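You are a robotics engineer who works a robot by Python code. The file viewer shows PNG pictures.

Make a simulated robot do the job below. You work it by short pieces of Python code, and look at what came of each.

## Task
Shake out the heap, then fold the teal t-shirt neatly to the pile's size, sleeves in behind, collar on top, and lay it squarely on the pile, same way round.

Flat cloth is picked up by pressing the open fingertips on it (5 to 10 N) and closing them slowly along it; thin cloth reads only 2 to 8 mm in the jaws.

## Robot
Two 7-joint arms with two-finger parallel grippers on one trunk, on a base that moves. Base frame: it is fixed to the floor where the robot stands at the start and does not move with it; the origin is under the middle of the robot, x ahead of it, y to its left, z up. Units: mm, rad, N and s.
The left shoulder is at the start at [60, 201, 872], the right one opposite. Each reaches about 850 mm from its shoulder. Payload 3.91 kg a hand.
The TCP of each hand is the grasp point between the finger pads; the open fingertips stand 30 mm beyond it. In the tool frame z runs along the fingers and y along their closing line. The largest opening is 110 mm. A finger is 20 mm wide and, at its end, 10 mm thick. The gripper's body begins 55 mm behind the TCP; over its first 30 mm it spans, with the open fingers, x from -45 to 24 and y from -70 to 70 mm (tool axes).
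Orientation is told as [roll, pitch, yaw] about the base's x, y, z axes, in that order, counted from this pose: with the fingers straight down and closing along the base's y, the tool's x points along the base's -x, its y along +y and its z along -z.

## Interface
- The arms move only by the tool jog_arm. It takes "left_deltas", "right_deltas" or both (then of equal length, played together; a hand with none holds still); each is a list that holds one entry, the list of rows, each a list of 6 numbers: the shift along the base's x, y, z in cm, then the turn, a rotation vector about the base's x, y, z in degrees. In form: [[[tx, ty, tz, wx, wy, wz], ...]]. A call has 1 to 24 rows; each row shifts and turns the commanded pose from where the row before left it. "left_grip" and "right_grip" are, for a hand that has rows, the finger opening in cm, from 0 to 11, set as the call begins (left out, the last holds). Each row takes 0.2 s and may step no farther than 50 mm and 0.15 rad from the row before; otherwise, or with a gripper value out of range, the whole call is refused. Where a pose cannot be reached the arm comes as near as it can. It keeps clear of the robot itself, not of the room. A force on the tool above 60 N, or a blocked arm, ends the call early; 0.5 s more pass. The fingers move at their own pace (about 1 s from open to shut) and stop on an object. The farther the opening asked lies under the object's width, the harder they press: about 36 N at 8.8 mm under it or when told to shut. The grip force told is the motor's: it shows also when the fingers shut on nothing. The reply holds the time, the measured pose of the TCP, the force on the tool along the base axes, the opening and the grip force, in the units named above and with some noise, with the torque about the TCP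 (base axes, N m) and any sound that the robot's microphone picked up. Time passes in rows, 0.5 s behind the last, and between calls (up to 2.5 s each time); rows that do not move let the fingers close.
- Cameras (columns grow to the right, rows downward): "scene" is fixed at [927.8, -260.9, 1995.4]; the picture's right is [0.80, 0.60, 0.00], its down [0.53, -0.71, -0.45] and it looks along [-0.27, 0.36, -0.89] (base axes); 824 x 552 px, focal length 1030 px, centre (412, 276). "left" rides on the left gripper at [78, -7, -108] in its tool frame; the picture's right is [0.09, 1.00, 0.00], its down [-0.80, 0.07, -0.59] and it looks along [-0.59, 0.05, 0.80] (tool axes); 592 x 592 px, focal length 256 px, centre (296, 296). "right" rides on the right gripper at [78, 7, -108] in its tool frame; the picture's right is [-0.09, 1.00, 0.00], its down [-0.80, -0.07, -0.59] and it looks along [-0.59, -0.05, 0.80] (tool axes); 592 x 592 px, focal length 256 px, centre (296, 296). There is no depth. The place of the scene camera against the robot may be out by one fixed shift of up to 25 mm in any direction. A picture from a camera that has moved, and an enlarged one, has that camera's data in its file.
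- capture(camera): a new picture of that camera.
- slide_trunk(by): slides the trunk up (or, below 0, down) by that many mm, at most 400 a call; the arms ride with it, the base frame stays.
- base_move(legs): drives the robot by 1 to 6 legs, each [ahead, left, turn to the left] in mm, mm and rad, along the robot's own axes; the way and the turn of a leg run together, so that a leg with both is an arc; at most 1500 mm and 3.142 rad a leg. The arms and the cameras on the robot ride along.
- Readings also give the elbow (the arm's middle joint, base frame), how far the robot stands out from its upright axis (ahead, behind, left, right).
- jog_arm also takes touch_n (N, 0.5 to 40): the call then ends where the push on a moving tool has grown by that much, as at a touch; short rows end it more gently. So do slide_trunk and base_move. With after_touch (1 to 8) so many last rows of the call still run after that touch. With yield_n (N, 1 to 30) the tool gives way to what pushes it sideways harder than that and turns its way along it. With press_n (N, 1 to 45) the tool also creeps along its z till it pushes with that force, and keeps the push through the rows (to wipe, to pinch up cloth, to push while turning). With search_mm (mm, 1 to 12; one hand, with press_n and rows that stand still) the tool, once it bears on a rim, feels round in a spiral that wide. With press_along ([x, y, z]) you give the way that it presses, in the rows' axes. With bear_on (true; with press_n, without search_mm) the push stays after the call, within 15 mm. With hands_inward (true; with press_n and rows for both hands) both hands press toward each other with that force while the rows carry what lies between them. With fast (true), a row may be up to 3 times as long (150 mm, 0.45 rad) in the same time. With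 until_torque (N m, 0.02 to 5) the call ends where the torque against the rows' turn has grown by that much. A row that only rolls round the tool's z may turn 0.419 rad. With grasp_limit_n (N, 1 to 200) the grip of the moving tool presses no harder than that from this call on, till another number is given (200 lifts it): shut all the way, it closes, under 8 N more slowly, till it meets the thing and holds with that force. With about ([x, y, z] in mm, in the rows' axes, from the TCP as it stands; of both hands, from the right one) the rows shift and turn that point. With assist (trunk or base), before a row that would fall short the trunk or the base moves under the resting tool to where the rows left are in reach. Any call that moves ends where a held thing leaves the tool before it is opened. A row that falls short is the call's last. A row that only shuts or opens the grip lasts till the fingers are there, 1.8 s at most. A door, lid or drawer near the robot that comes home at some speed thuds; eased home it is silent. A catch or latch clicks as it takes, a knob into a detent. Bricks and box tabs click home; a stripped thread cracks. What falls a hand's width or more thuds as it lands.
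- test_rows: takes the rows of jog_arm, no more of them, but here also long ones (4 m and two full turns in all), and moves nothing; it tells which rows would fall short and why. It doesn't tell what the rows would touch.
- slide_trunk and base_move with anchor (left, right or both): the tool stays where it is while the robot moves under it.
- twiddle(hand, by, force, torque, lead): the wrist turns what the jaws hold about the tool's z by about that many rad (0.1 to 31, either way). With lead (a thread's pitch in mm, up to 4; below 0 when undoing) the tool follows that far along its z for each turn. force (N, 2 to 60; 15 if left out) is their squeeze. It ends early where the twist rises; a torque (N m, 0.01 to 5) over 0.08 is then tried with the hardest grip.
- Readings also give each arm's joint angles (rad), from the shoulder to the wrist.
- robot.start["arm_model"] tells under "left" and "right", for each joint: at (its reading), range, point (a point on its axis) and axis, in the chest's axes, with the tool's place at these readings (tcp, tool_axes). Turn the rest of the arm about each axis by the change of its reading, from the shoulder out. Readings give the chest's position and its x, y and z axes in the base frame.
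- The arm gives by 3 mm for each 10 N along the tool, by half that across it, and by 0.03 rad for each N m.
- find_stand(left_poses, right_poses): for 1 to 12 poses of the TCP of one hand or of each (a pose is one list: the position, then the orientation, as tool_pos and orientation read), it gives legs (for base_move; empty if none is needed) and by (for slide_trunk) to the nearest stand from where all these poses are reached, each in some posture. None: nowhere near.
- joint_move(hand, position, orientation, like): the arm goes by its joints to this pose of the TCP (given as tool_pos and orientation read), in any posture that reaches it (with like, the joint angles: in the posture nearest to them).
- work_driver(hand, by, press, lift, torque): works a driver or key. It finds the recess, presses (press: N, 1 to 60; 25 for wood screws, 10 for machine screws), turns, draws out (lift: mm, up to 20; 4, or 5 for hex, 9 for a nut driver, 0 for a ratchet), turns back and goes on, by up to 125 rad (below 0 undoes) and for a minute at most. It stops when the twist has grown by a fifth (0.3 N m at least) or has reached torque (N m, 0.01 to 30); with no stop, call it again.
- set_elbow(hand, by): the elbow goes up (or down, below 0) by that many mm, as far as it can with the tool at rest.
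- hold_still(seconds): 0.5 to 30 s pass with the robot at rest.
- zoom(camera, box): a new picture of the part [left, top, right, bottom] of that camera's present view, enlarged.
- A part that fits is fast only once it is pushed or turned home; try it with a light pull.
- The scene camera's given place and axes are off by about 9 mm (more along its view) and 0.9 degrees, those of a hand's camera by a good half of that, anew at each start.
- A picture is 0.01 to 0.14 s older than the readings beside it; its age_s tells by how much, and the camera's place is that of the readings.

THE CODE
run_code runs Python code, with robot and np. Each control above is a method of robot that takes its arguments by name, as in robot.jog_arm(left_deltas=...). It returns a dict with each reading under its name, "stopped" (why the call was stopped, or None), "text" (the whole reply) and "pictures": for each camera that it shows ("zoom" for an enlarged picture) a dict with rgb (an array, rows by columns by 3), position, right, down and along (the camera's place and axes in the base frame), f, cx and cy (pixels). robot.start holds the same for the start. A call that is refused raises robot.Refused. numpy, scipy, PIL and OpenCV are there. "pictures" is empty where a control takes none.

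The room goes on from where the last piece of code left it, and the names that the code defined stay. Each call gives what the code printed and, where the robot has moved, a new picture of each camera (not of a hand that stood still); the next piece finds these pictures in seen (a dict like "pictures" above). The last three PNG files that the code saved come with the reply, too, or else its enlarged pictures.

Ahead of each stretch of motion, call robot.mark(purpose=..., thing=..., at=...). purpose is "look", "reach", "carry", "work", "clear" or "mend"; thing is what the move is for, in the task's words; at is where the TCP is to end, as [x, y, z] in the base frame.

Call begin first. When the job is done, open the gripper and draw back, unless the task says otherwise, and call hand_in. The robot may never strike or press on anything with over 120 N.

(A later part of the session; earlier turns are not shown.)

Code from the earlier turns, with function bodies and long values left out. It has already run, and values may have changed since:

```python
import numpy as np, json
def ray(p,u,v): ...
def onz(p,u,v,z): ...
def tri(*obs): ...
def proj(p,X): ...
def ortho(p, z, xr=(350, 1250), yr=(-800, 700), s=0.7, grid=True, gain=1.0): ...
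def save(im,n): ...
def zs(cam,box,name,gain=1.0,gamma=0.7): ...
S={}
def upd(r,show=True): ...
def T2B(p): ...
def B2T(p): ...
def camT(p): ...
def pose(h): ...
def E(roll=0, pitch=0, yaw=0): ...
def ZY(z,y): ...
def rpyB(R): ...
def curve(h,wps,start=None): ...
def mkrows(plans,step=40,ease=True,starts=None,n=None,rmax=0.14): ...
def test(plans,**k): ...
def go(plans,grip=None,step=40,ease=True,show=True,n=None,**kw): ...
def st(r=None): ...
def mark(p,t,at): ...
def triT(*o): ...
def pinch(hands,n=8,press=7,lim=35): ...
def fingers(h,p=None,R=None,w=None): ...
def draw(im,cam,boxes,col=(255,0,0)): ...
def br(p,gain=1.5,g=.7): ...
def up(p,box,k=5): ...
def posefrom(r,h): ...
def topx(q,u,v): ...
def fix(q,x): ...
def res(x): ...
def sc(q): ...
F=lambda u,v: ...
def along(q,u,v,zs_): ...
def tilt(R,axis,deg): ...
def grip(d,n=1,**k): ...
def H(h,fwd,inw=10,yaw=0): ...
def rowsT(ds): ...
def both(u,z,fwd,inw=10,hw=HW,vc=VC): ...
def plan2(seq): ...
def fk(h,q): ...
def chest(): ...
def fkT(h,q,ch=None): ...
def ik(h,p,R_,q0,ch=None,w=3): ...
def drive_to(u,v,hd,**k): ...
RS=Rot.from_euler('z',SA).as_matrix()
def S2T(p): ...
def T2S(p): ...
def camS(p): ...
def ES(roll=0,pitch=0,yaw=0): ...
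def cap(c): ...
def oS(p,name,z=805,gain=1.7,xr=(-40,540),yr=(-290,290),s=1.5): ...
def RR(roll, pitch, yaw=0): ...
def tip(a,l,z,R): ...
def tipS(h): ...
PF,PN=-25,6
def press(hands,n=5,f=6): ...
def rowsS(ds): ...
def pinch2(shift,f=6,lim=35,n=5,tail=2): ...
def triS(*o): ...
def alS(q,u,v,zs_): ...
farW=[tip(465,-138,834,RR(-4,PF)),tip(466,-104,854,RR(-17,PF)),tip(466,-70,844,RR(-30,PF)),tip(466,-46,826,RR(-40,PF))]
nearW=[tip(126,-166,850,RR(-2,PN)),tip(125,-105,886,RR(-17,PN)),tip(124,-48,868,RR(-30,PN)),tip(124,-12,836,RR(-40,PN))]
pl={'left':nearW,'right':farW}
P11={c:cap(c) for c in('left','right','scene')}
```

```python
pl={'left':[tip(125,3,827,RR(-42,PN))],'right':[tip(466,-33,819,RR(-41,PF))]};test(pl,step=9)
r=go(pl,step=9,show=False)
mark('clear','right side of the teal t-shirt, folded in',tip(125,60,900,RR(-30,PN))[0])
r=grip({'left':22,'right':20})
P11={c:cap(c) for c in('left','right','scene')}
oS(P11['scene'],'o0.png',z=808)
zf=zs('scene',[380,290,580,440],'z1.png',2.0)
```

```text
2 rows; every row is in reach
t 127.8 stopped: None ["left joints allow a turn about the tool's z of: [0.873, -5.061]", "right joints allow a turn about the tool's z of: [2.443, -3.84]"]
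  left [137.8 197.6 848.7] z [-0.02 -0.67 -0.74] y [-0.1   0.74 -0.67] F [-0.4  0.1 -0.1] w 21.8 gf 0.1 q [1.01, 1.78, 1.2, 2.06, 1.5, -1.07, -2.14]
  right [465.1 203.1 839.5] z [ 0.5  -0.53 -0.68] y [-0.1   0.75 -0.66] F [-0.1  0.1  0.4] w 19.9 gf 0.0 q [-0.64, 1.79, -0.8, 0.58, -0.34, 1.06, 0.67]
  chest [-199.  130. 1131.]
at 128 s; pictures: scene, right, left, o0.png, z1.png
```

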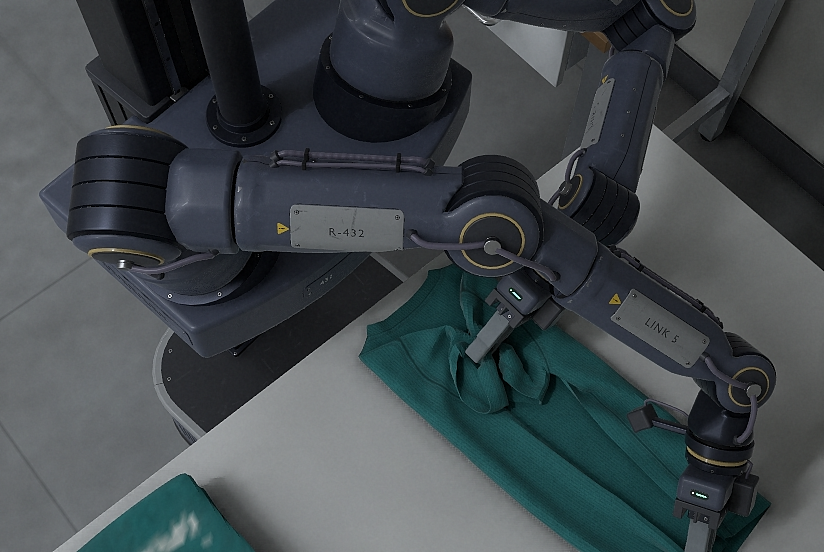

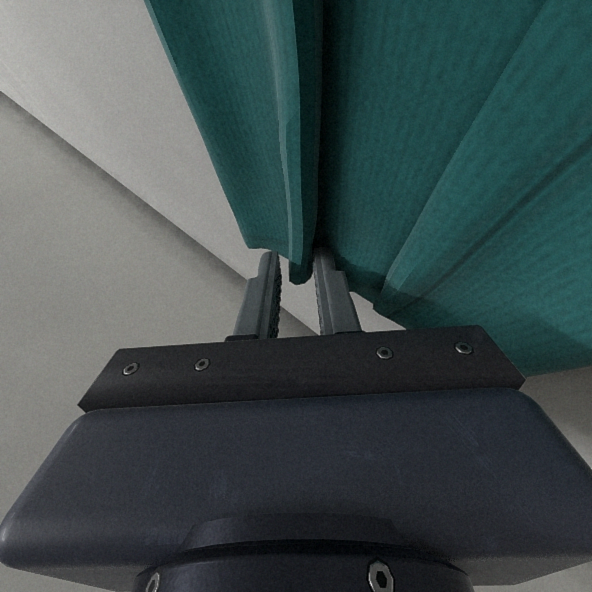

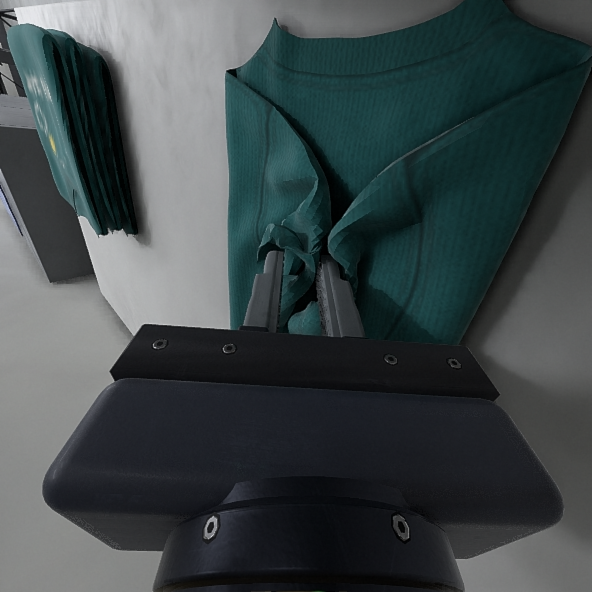

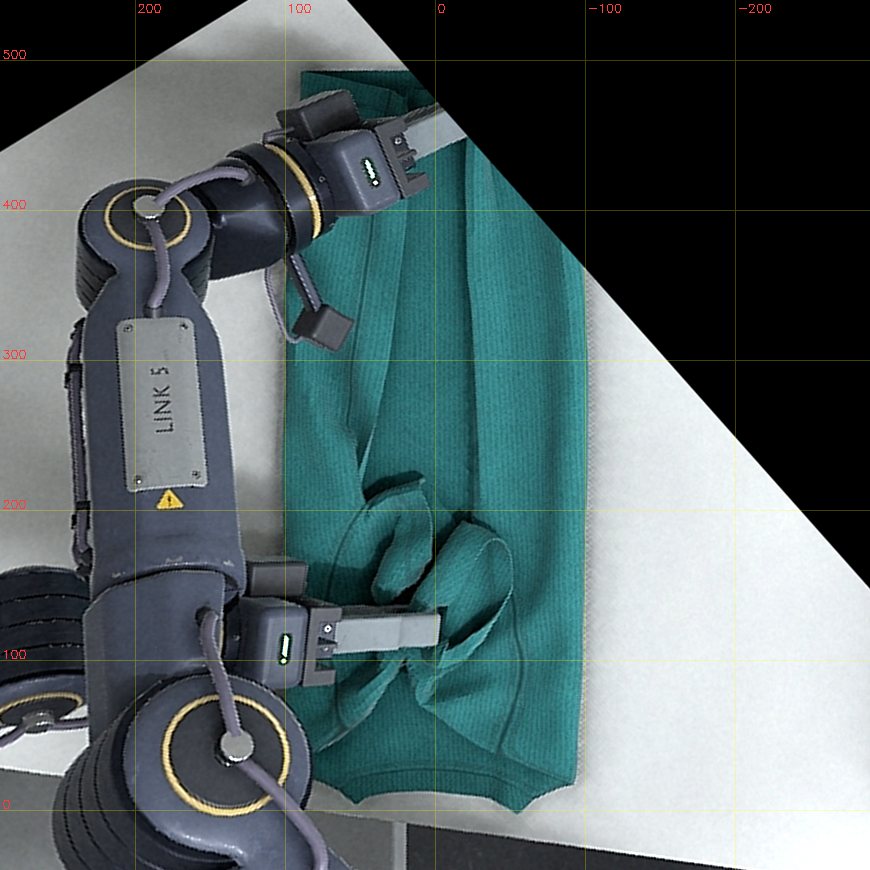

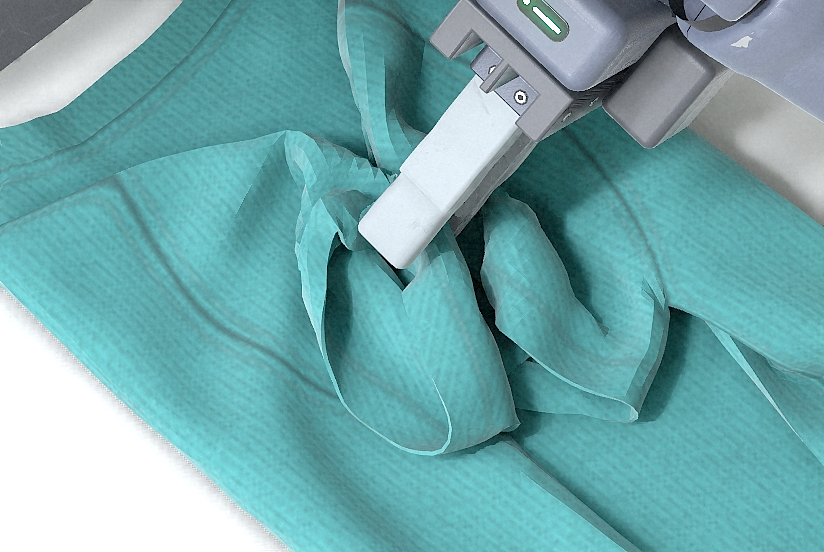

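```python
def HS(h,fwd,inw=8): return RS@H(h,fwd,inw)
brush=[tip(125,30,858,RR(-38,PN)),tip(132,-30,885,RR(-15,2,5)),tip(140,-76,862,RR(0,0,12)),tip(143,-72,824,RR(6,0,15)),tip(160,-25,834,RR(0,0,15)),tip(174,22,828,RR(-12,0,15)),tip(184,58,825,RR(-16,0,12)),tip(205,100,900,RR(-10,-3,0))]
rw=[tip(452,-8,848,RR(-36,PF)),tip(435,-50,900,RR(-15,-20,8)),tip(425,-95,915,RR(0,-14,22)),tip(420,-100,918,RR(3,-11,30)),tip(416,-98,920,RR(4,-9,42)),tip(412,-95,920,RR(6,-6,54)),tip(410,-90,920,RR(7,-4,64)),tip(408,-80,920,HS('right',0))]
pl={'left':brush,'right':rw};test(pl,step=32)
```

```text
22 rows; every row is in reach
at 128 s; pictures: scene
```

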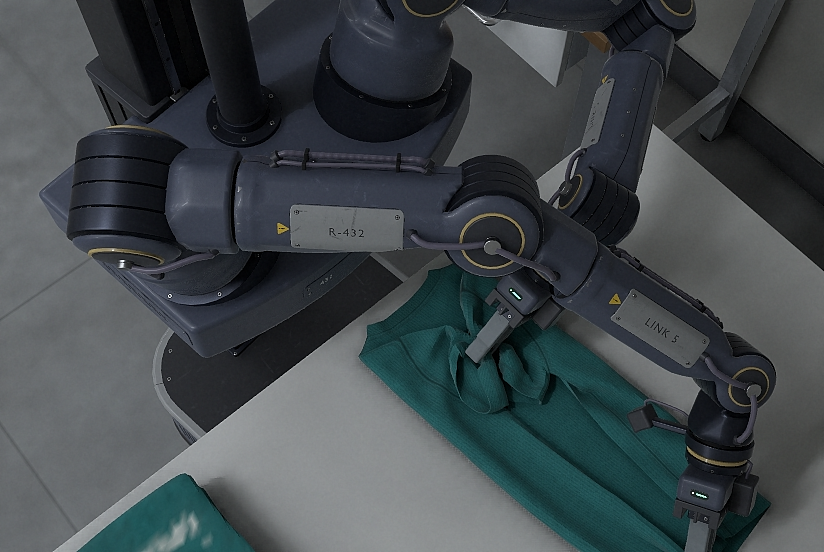

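```python
brush=[tip(125,30,858,RR(-38,PN)),tip(132,-30,885,RR(-15,2,5)),tip(140,-76,862,RR(0,0,12)),tip(143,-72,824,RR(6,0,15)),tip(158,-28,834,RR(0,0,15)),tip(170,8,828,RR(-12,0,15)),tip(178,32,830,RR(-16,0,12)),tip(215,120,960,RR(-8,-3,0))]
pl={'left':brush,'right':rw}
mark('work','lay the right sleeve of the teal t-shirt flat',brush[-1][0])
r=go(pl,grip={'right':46},step=32)
P12={c:cap(c) for c in('left','right','scene')}
oS(P12['scene'],'o0.png',z=808)
zf=zs('scene',[350,240,600,440],'z1.png',2.0)
```

```text
t 133.5 stopped: None ["left joints allow a turn about the tool's z of: [1.047, -5.76]", "right joints allow a turn about the tool's z of: [4.712, -1.92]"]
  left [209.1 309.1 990.1] z [ 0.08 -0.13 -0.99] y [-0.13  0.98 -0.14] F [-0.4  0.1 -0.4] w 21.8 gf 0.1 q [0.73, 1.23, 1.44, 1.96, 1.71, -1.5, -1.96]
  right [429.1 128.2 949.6] z [-0.02  0.13 -0.99] y [-0.99 -0.13  0.  ] F [-0.2 -0.   0.1] w 45.9 gf 0.0 q [-0.12, 1.11, 0.1, 1.01, -0.34, 1.08, -1.24]
  chest [-198.  130. 1133.]
at 134 s; pictures: scene, right, left, o0.png, z1.png
```

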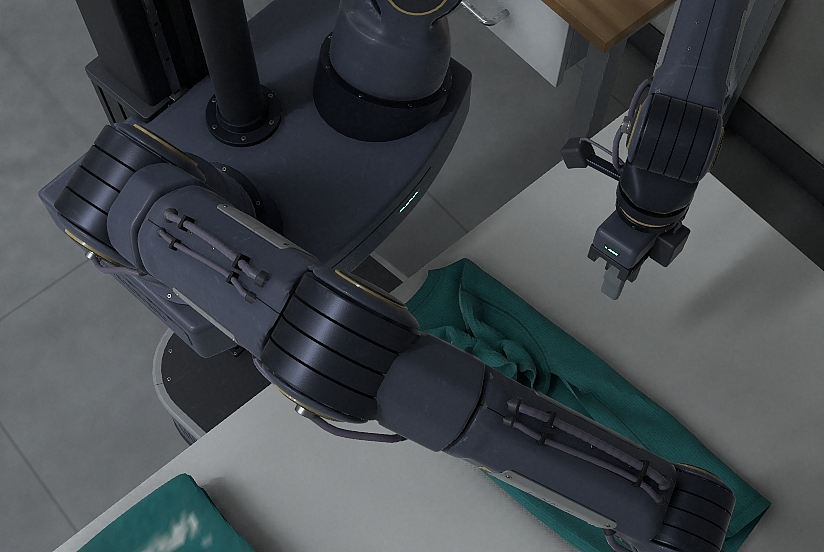

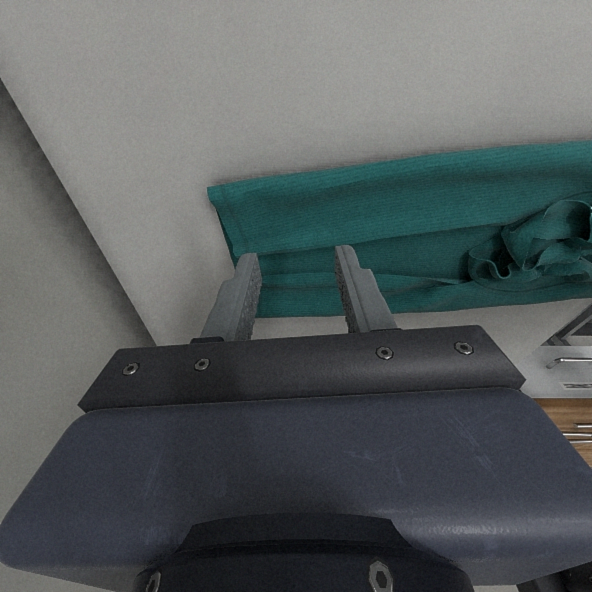

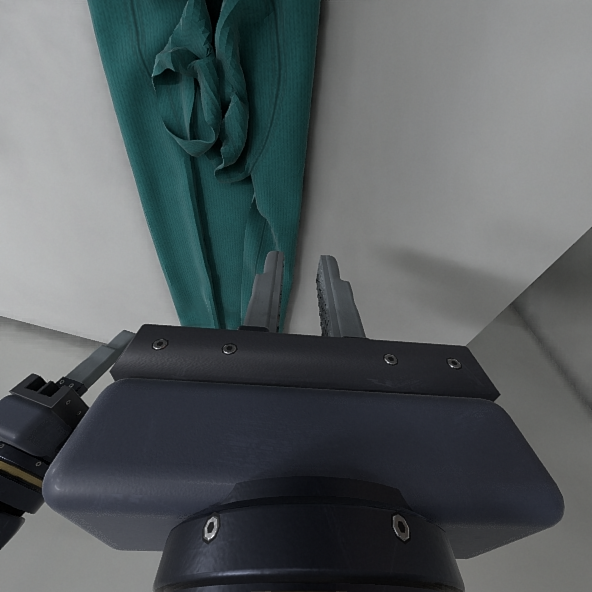

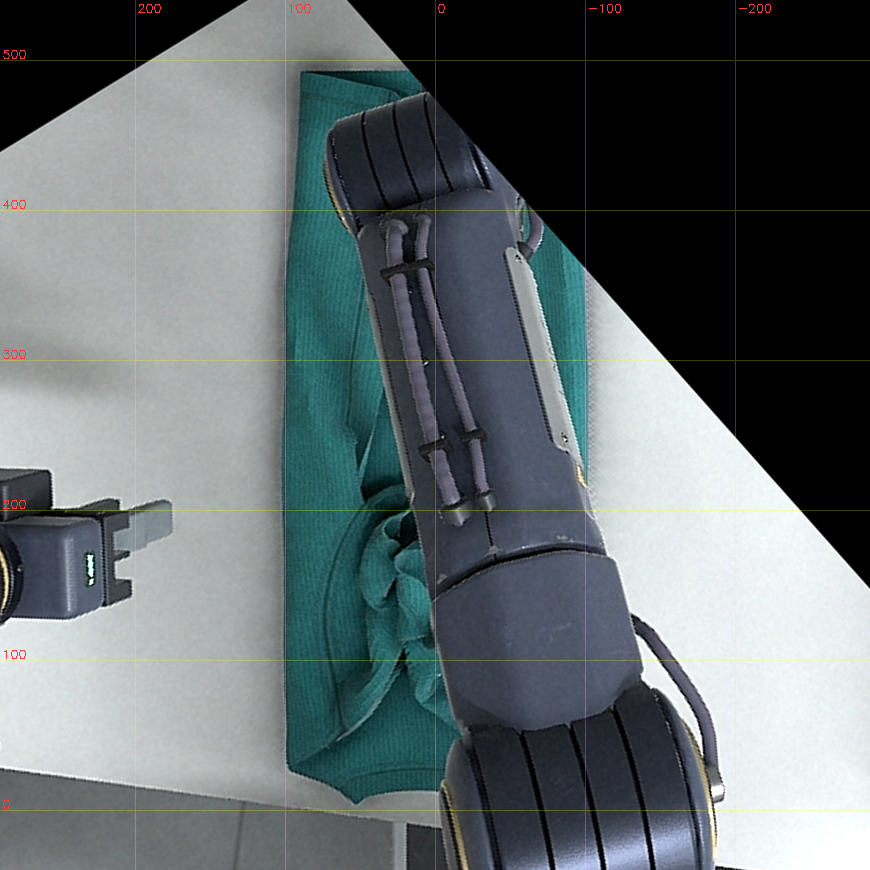

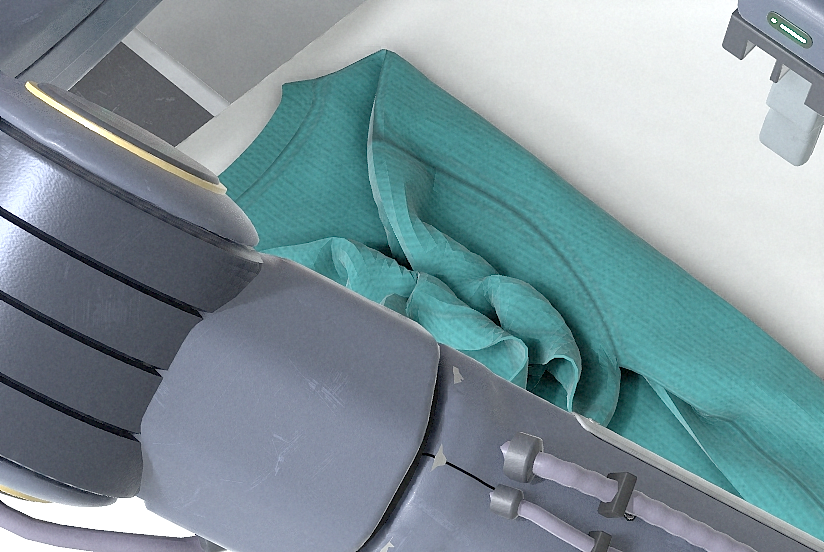

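```python
zL2=zs('left',[125,0,285,200],'z2.png',2.4)
zR2=zs('right',[455,175,592,305],'z3.png',2.0)
oS(zL2,'o1.png',z=825,xr=(60,260),yr=(-100,100),s=4,gain=2.6)
```

```text
at 134 s; pictures: z2.png, z3.png, o1.png
```

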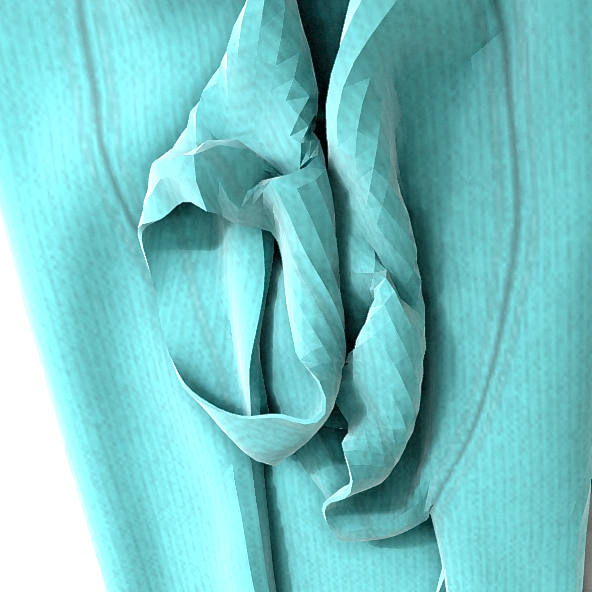

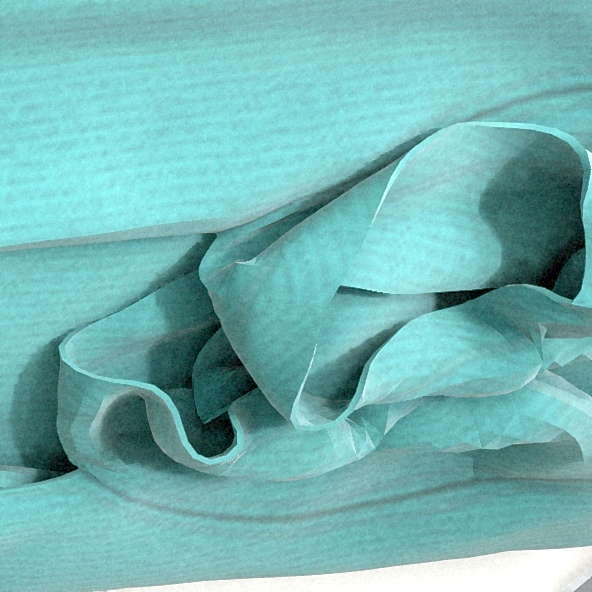

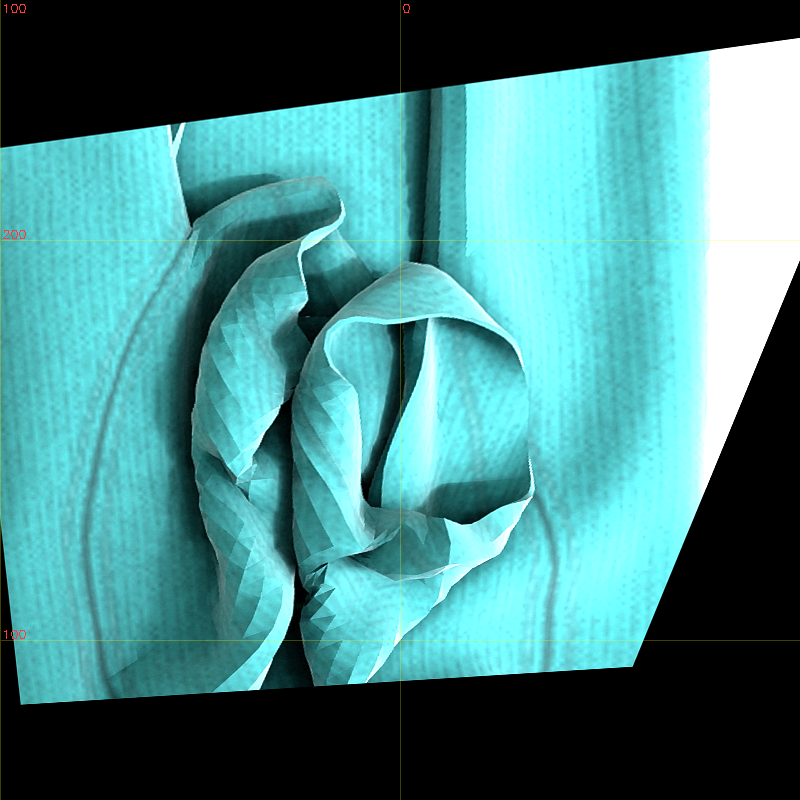

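```python
for n,a,b in[('Lcuff corner',(326,512),(62,347)),('R rim inner',(325,410),(297,422)),('R rim outer near',(140,228),(586,160)),('R rim outer',(180,380),(450,124)),('R underarm',(272,464),(203,262)),('L armpit',(430,512),(76,468)),('R rim inner2',(278,235),(520,286)),('L ridge',(383,275),(362,450)),('R pinch',(262,183),(545,330))]:
    print(n,triS((zL2,*a),(zR2,*b)))
print(triS((zL2,383,275),(sc(zf),492,279)),triS((zL2,305,163),(sc(zf),415,275)),triS((zL2,325,410),(sc(zf),526,346)),triS((zL2,326,512),(sc(zf),575,411)))
```

```text
Lcuff corner (array([214.5,   7.7, 804.7]), array([2.2, 2.2]))
R rim inner (array([172.7,  19. , 832.1]), array([3.1, 3.1]))
R rim outer near (array([133.9, -39.4, 818.5]), array([3.3, 3.3]))
R rim outer (array([169.1, -44.6, 813.4]), array([9.4, 9.4]))
R underarm (array([196.1, -13.5, 807.5]), array([3.4, 3.4]))
L armpit (array([204.3,  47.1, 812.6]), array([2., 2.]))
R rim inner2 (array([128.5,  -2.1, 815.2]), array([8.6, 8.6]))
L ridge (array([139.1,  38.1, 822.9]), array([1.5, 1.5]))
R pinch (array([120.3,   2.8, 824. ]), array([4.1, 4.1]))
(array([139.6,  37.5, 818.6]), array([0.8, 0.8])) (array([115.1,  16.4, 819.2]), array([2.7, 2.7])) (array([173.6,  19.4, 829.5]), array([2., 2.])) (array([206.4,  13. , 822. ]), array([1.6, 1.6]))
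at 134 s; pictures: none, as the robot has not moved
```

```python
tg=tip(408,84,925,HS('left',0))
best=None
for seed in([-0.12,1.11,0.1,1.01,-0.34,1.08,-1.24],[0.1,1.1,0.3,1.0,-0.3,1.1,-1.3],[0.2,1.1,0.6,1.1,-0.6,1.2,-1.]):
    q,e=ik('left',*tg,np.array(seed));print(np.round(q,2),round(e,1),np.round(T2S(fkT('left',q)[2][3])))
    if best is None: best=q
print('right elbow',np.round(T2S(B2T(S['right_elbow']))),'left elbow',np.round(T2S(B2T(S['left_elbow']))))
q0=np.array(S['left_joint angles'])
for t in np.linspace(0,1,9):
    p,R_,pts=fkT('left',q0+(best-q0)*t);print(round(t,2),np.round(T2S(p)),np.round(RS.T@R_[:,2],2),np.round(T2S(pts[5])))
test({'left':[tg]})
```

```text
[-0.11  1.1   0.1   1.   -0.34  1.09 -1.25] 0.0 [ 145.  223. 1287.]
[-0.06  1.11  0.2   1.   -0.43  1.11 -1.21] 0.0 [ 147.  235. 1281.]
[ 0.08  1.16  0.52  1.   -0.75  1.19 -1.07] 0.0 [ 153.  270. 1252.]
right elbow [ 144. -221. 1287.] left elbow [  80.  439. 1168.]
0.0 [211. 124. 990.] [ 0.06 -0.14 -0.99] [ 200.  152. 1193.]
0.12 [303.  90. 979.] [ 0.35 -0.21 -0.91] [ 232.  134. 1166.]
0.25 [382.  61. 985.] [ 0.59 -0.29 -0.76] [ 262.  120. 1140.]
0.38 [ 434.   27. 1001.] [ 0.71 -0.41 -0.57] [ 289.  112. 1118.]
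0.5 [ 455.   -9. 1011.] [ 0.68 -0.58 -0.45] [ 315.  109. 1103.]
0.62 [ 449.  -35. 1002.] [ 0.53 -0.71 -0.46] [ 341.  110. 1097.]
0.75 [430. -33. 976.] [ 0.32 -0.72 -0.62] [ 366.  114. 1104.]
0.88 [414.  10. 951.] [ 0.12 -0.52 -0.85] [ 389.  117. 1124.]
1.0 [408.  88. 955.] [-0.   -0.14 -0.99] [ 408.  117. 1158.]
13 rows; left hand would fall short: row 7, 8, 9, 10, 11, 12, 13 (row 7: joint 7 at its end (1 is at the shoulder); short by 4.0 mm and 0.035 rad; another posture of the arm reaches the last pose; with assist the robot looks for a place from which the rows are in reach)
at 134 s; pictures: scene
```

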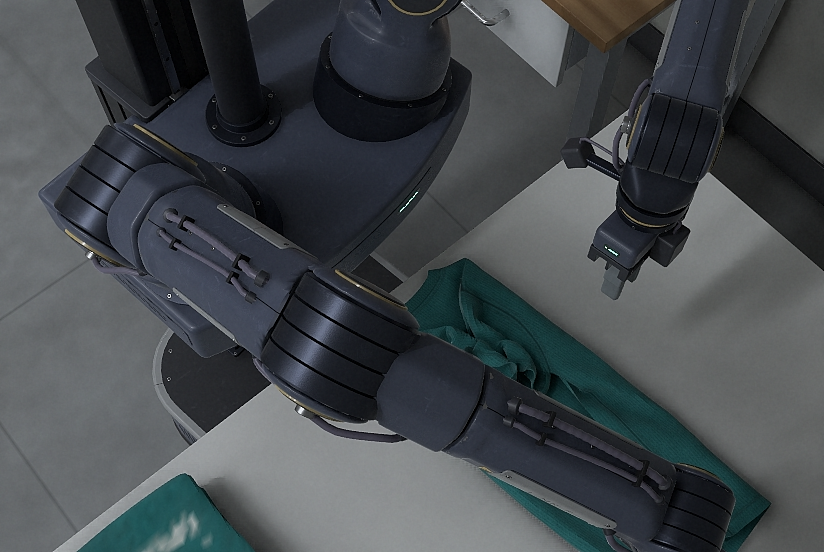

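```python
for tg in(tip(380,170,950,HS('left',6,14)),tip(390,150,950,HS('left',10,25)),tip(390,180,950,HS('left',4,20))):
    q,e=ik('left',*tg,np.array([0.2,1.1,0.3,1.0,-0.3,1.1,-1.3]));print(np.round(q,2),round(e,1))
    for t in np.linspace(0,1,7):
        p,R_,pts=fkT('left',q0+(q-q0)*t);print('  ',np.round(T2S(p+30*R_[:,2])),np.round(T2S(pts[5])))
```

```text
[ 0.19  0.87  0.3   1.32 -0.42  0.92 -1.36] 0.0
   [213. 120. 961.] [ 200.  152. 1193.]
   [339.  95. 965.] [ 230.  142. 1168.]
   [ 429.   69. 1002.] [ 259.  142. 1147.]
   [ 462.   34. 1035.] [ 286.  153. 1135.]
   [ 447.   13. 1025.] [ 313.  172. 1134.]
   [412.  53. 979.] [ 337.  198. 1148.]
   [380. 170. 950.] [ 356.  227. 1177.]
[ 0.32  0.9   0.43  1.33 -0.32  0.83 -1.5 ] 0.0
   [213. 120. 961.] [ 200.  152. 1193.]
   [336. 100. 966.] [ 230.  148. 1170.]
   [ 428.   84. 1003.] [ 259.  153. 1151.]
   [ 468.   57. 1039.] [ 286.  167. 1138.]
   [ 462.   36. 1038.] [ 311.  189. 1133.]
   [429.  58. 996.] [ 334.  217. 1140.]
   [390. 150. 950.] [ 353.  249. 1160.]
[ 0.28  0.92  0.36  1.21 -0.34  1.   -1.48] 0.0
   [213. 120. 961.] [ 200.  152. 1193.]
   [344.  97. 966.] [ 236.  149. 1168.]
   [ 440.   79. 1004.] [ 269.  155. 1147.]
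   [ 479.   52. 1039.] [ 300.  171. 1133.]
   [ 469.   35. 1033.] [ 329.  196. 1131.]
   [432.  70. 986.] [ 354.  227. 1143.]
   [390. 180. 950.] [ 375.  260. 1170.]
at 134 s; pictures: none, as the robot has not moved
```

```python
mark('reach','hem of the teal t-shirt',tip(478,70,803,HS('left',0))[0])
r=upd(robot.joint_move(hand='left',position=T2B(tg[0]).tolist(),orientation=rpyB(tg[1]).tolist(),like=q.tolist()),False);st(r)
r=upd(robot.base_move(legs=[[62,0,0]]),False);st(r)
print(tipS('left'),tipS('right'))
P13={c:cap(c) for c in('left','right','scene')}
oS(P13['left'],'o1.png',z=806,xr=(300,540),yr=(-150,150),s=2.6,gain=2.2)
oS(P13['right'],'o2.png',z=806,xr=(300,540),yr=(-150,150),s=2.6,gain=1.8)
```

```text
t 137.4 stopped: None []
  left [374.4 397.7 977.1] z [ 0.11 -0.33 -0.94] y [0.99 0.13 0.07] F [-0.3  0.1 -0.3] w 21.8 gf 0.1 q [0.27, 0.91, 0.36, 1.22, -0.34, 1.0, -1.48]
  right [429.6 128.2 949.5] z [-0.02  0.13 -0.99] y [-0.99 -0.13  0.  ] F [-0.7  0.3  0.1] w 45.9 gf 0.0 q [-0.12, 1.11, 0.1, 1.01, -0.34, 1.08, -1.24]
  chest [-198.  130. 1132.]
t 138.8 stopped: None []
  left [436.4 406.7 977. ] z [ 0.11 -0.33 -0.94] y [0.99 0.13 0.07] F [-0.1  0.3 -0.7] w 21.8 gf 0.0 q [0.27, 0.91, 0.36, 1.22, -0.34, 1.0, -1.48]
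  right [492.7 137.8 949.1] z [-0.02  0.13 -0.99] y [-0.99 -0.13  0.  ] F [-0.1 -0.   0.1] w 45.9 gf 0.1 q [-0.12, 1.11, 0.1, 1.01, -0.34, 1.08, -1.24]
  chest [-135.  138. 1132.]
[453.6 180.4 948.9] [471.8 -79.2 919.4]
at 139 s; pictures: scene, right, left, o1.png, o2.png
```

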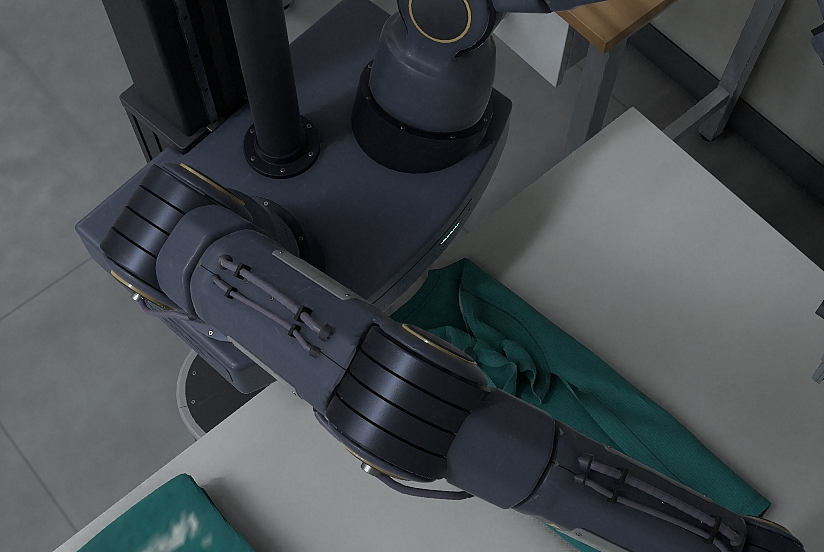

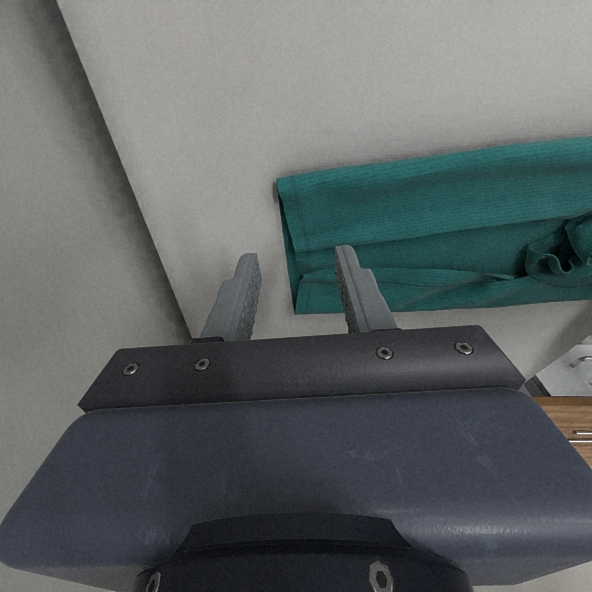

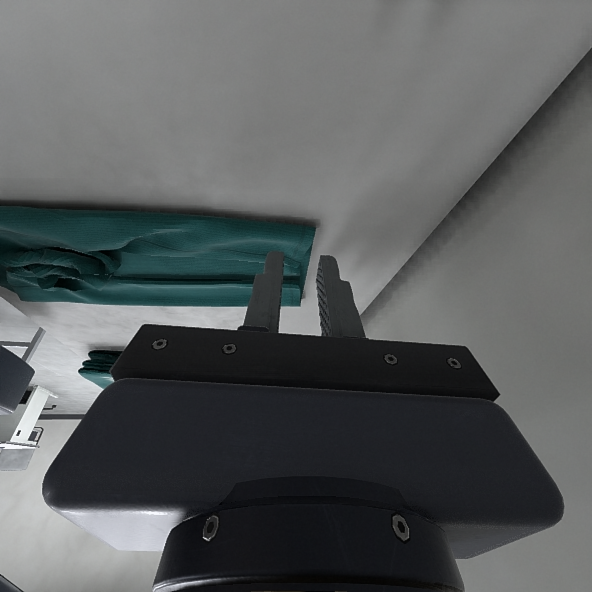

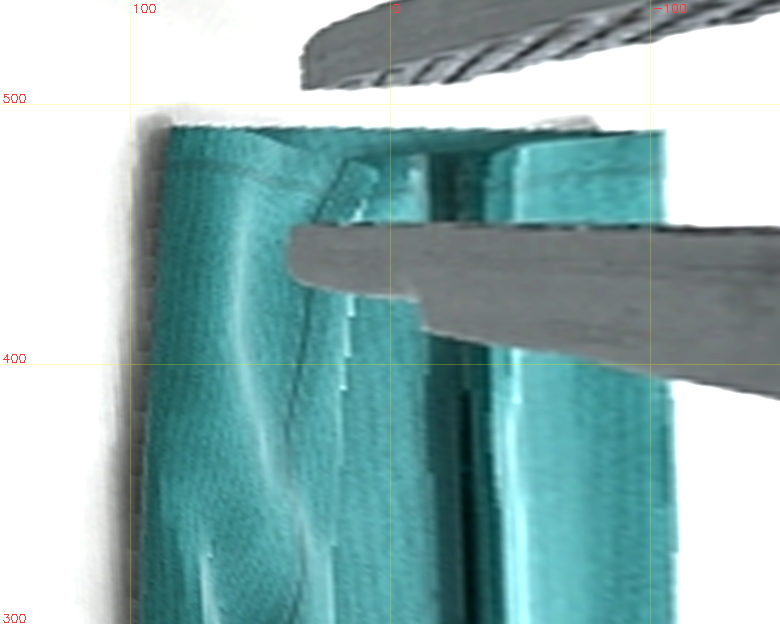

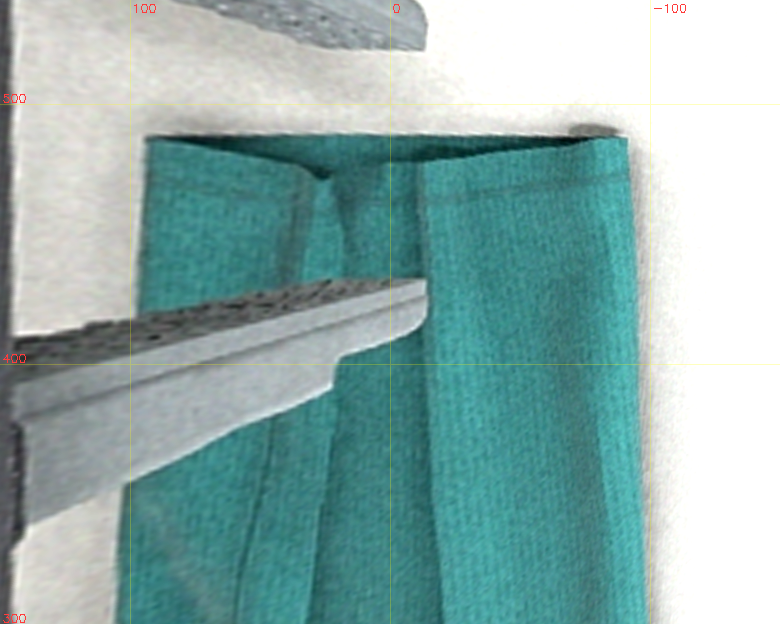

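```python
RLh,RRh=HS('left',-2,8),HS('right',-2,8)
pl={'left':[tip(478,76,870,HS('left',-1,11)),tip(482,60,815,RLh)],'right':[tip(480,-70,862,RRh),tip(482,-69,815,RRh)]}
test(pl,step=30)
r=go(pl,grip={'left':46},step=30,show=False)
r=press(['left','right'],n=6)
```

```text
7 rows; every row is in reach
t 142.6 stopped: None ["left joints allow a turn about the tool's z of: [1.92, -4.712]", "right joints allow a turn about the tool's z of: [4.712, -1.92]"]
  left [483.6 285.6 834.4] z [-0.02 -0.15 -0.99] y [ 0.99  0.13 -0.03] F [-0.2  0.3  6.8] w 45.8 gf 0.1 q [-0.05, 1.4, 0.19, 0.8, -0.46, 1.04, -1.23]
  right [501.9 148.3 834.1] z [-0.05  0.14 -0.99] y [-0.99 -0.13  0.04] F [ 0.  -0.1  4.3] w 45.8 gf 0.1 q [-0.07, 1.39, 0.09, 0.82, -0.34, 1.02, -1.28]
  chest [-136.  137. 1132.]
[array([481.3,  60.1, 804.7]), array([481.2, -69.9, 804.4])]
at 143 s; pictures: scene, right, left
```

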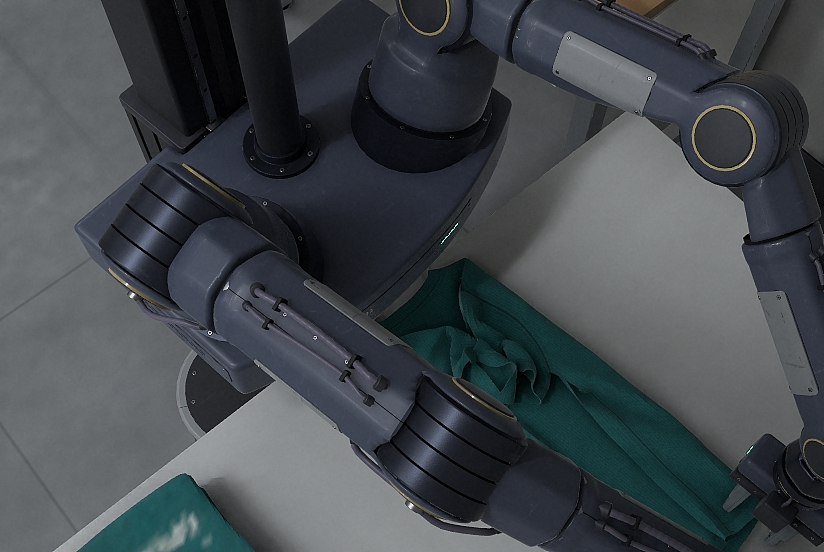

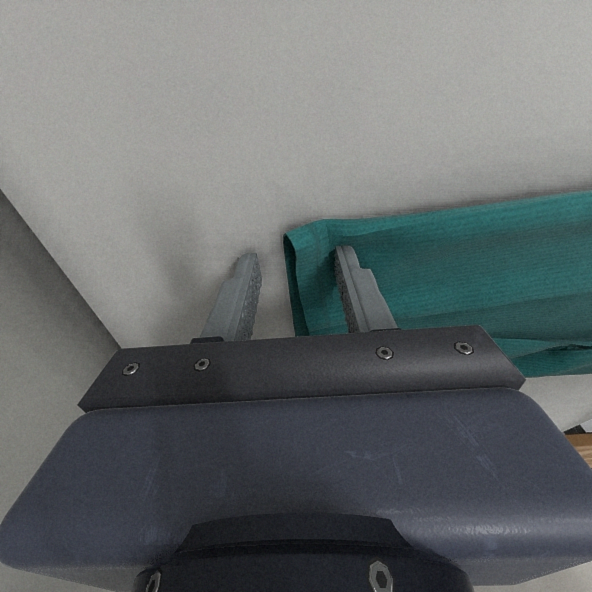

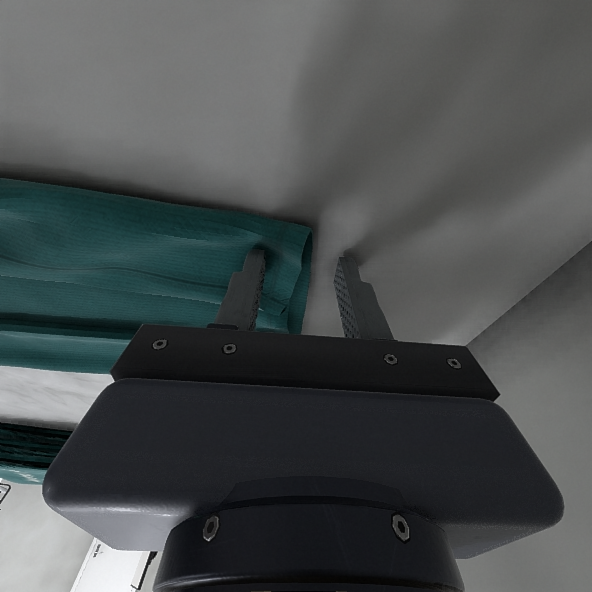

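```python
r=pinch2({'left':(-18,0,0),'right':(-18,0,0)})
zL2=zs('left',[200,150,400,350],'z2.png',2.4)
zR2=zs('right',[200,150,400,350],'z3.png',2.0)
```

```text
t 144.1 stopped: None ["left joints allow a turn about the tool's z of: [1.92, -4.712]", "right joints allow a turn about the tool's z of: [4.712, -1.92]"]
  left [466.9 282.9 835.1] z [-0.01 -0.14 -0.99] y [ 0.99  0.13 -0.03] F [1.2 0.2 5.8] w 3.6 gf 35.7 q [-0.05, 1.35, 0.18, 0.93, -0.47, 0.97, -1.19]
  right [485.6 147.1 834.8] z [-0.05  0.13 -0.99] y [-0.99 -0.13  0.03] F [1.  0.6 6. ] w 3.6 gf 36.1 q [-0.07, 1.33, 0.08, 0.94, -0.35, 0.95, -1.25]
  chest [-136.  137. 1132.]
[array([464.5,  59.9, 805.4]), array([465. , -69.1, 805.1])]
at 144 s; pictures: scene, right, left, z2.png, z3.png
```

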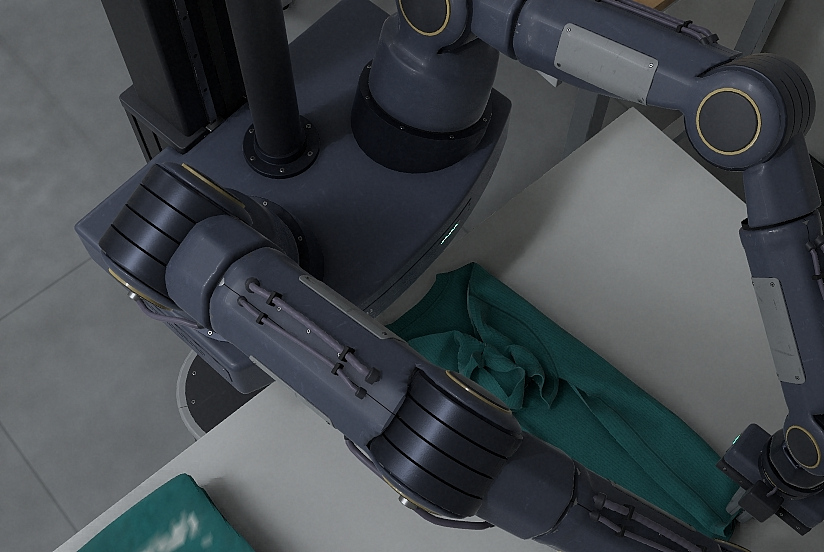

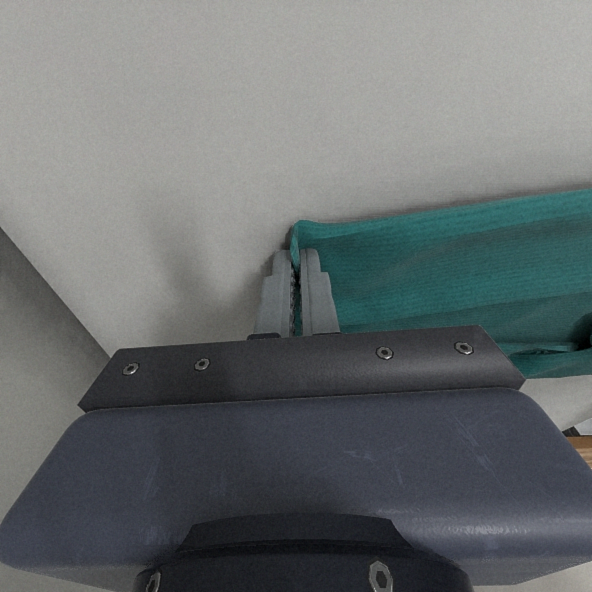

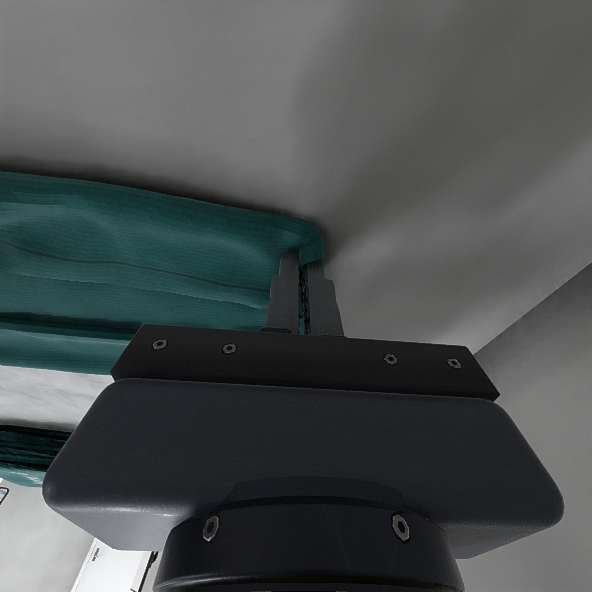

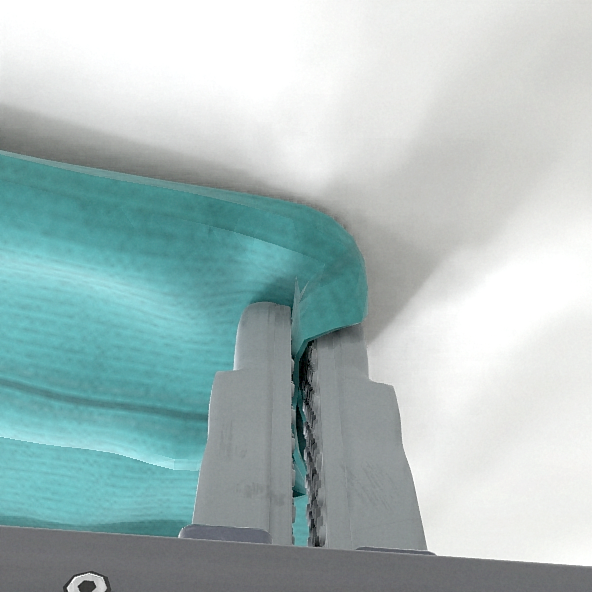

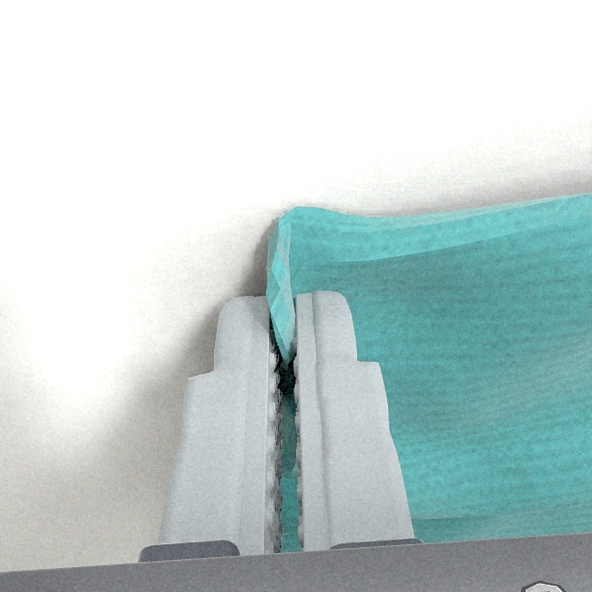

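```python
def two(a,z,fwd,lL=60,lR=-69,inw=8,da=0): return tip(a+da,lL,z,HS('left',fwd,inw)),tip(a,lR,z,HS('right',fwd,inw))
def pl2(seq,**k):
    x=[two(*s,**k) for s in seq];return {'left':[i[0] for i in x],'right':[i[1] for i in x]}
pl=pl2([(456,860,4),(432,915,14),(405,942,24)],lL=62,lR=-67);test(pl,step=26)
mark('work','fold the teal t-shirt in half, hem to shoulders',two(58,830,40)[0][0])
r=go(pl,step=26)
```

```text
7 rows; every row is in reach
t 146.0 stopped: None ["left joints allow a turn about the tool's z of: [2.618, -5.236]", "right joints allow a turn about the tool's z of: [5.411, -2.618]"]
  left [393.2 275.5 965.6] z [ 0.41 -0.09 -0.91] y [0.91 0.12 0.4 ] F [-0.3  0.4 -0.9] w 3.4 gf 35.9 q [-0.34, 0.78, -0.1, 1.75, -0.71, 0.33, -0.75]
  right [411.4 139.1 966.9] z [ 0.38  0.19 -0.91] y [-0.91 -0.12 -0.41] F [-0.   0.2 -0.1] w 3.4 gf 35.8 q [-0.39, 0.78, -0.19, 1.76, -0.56, 0.29, -0.88]
  chest [-136.  137. 1132.]
at 146 s; pictures: scene, right, left
```

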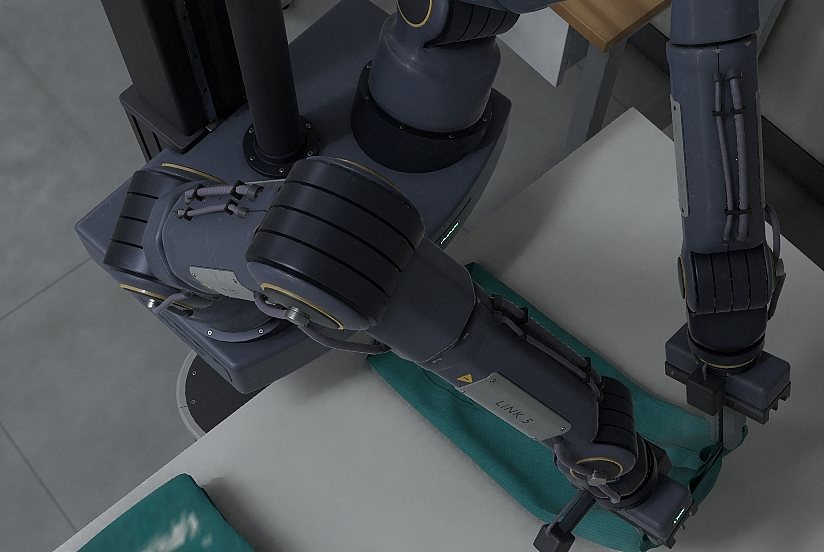

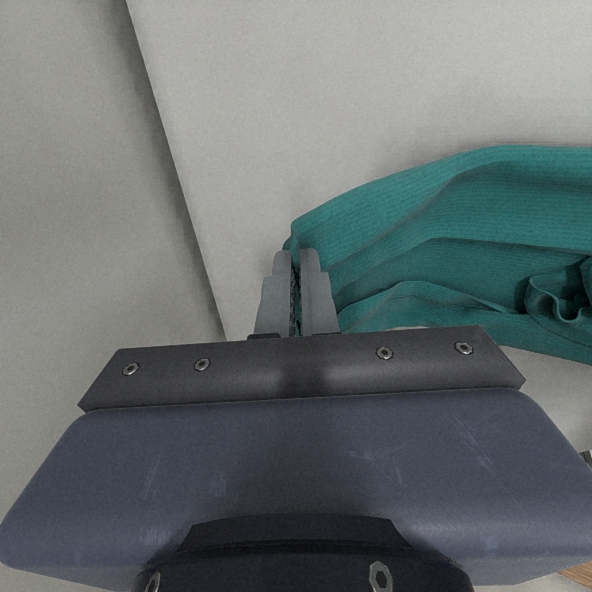

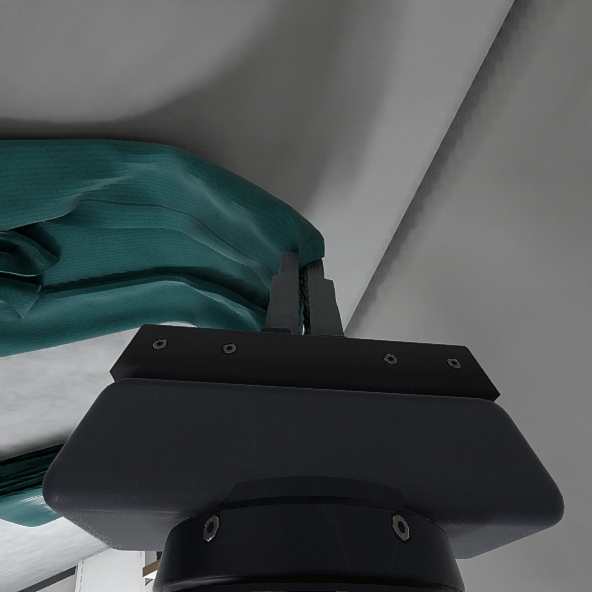

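```python
r=upd(robot.base_move(legs=[[-285,0,0]]),False);st(r);print(tipS('left'),tipS('right'))
P14={c:cap(c) for c in('left','right','scene')}
oS(P14['scene'],'o0.png',z=806,xr=(-60,360),yr=(-210,210),s=2)
oS(P14['left'],'o1.png',z=806,xr=(-60,360),yr=(-210,210),s=2,gain=2.2)
oS(P14['right'],'o2.png',z=806,xr=(-60,360),yr=(-210,210),s=2,gain=1.8)
```

```text
t 148.6 stopped: None []
  left [102.1 236.  966.2] z [ 0.41 -0.09 -0.91] y [0.91 0.12 0.4 ] F [ 0.1 -0.1 -0.7] w 3.4 gf 36.0 q [-0.34, 0.78, -0.1, 1.75, -0.71, 0.33, -0.75]
  right [120.   99.6 967.2] z [ 0.38  0.19 -0.91] y [-0.91 -0.12 -0.41] F [-0.3  0.3 -0.1] w 3.4 gf 35.8 q [-0.39, 0.78, -0.19, 1.76, -0.56, 0.29, -0.88]
  chest [-427.   98. 1132.]
[109.6  61.5 939. ] [109.4 -67.7 940. ]
at 149 s; pictures: scene, right, left, o0.png, o1.png, o2.png
```

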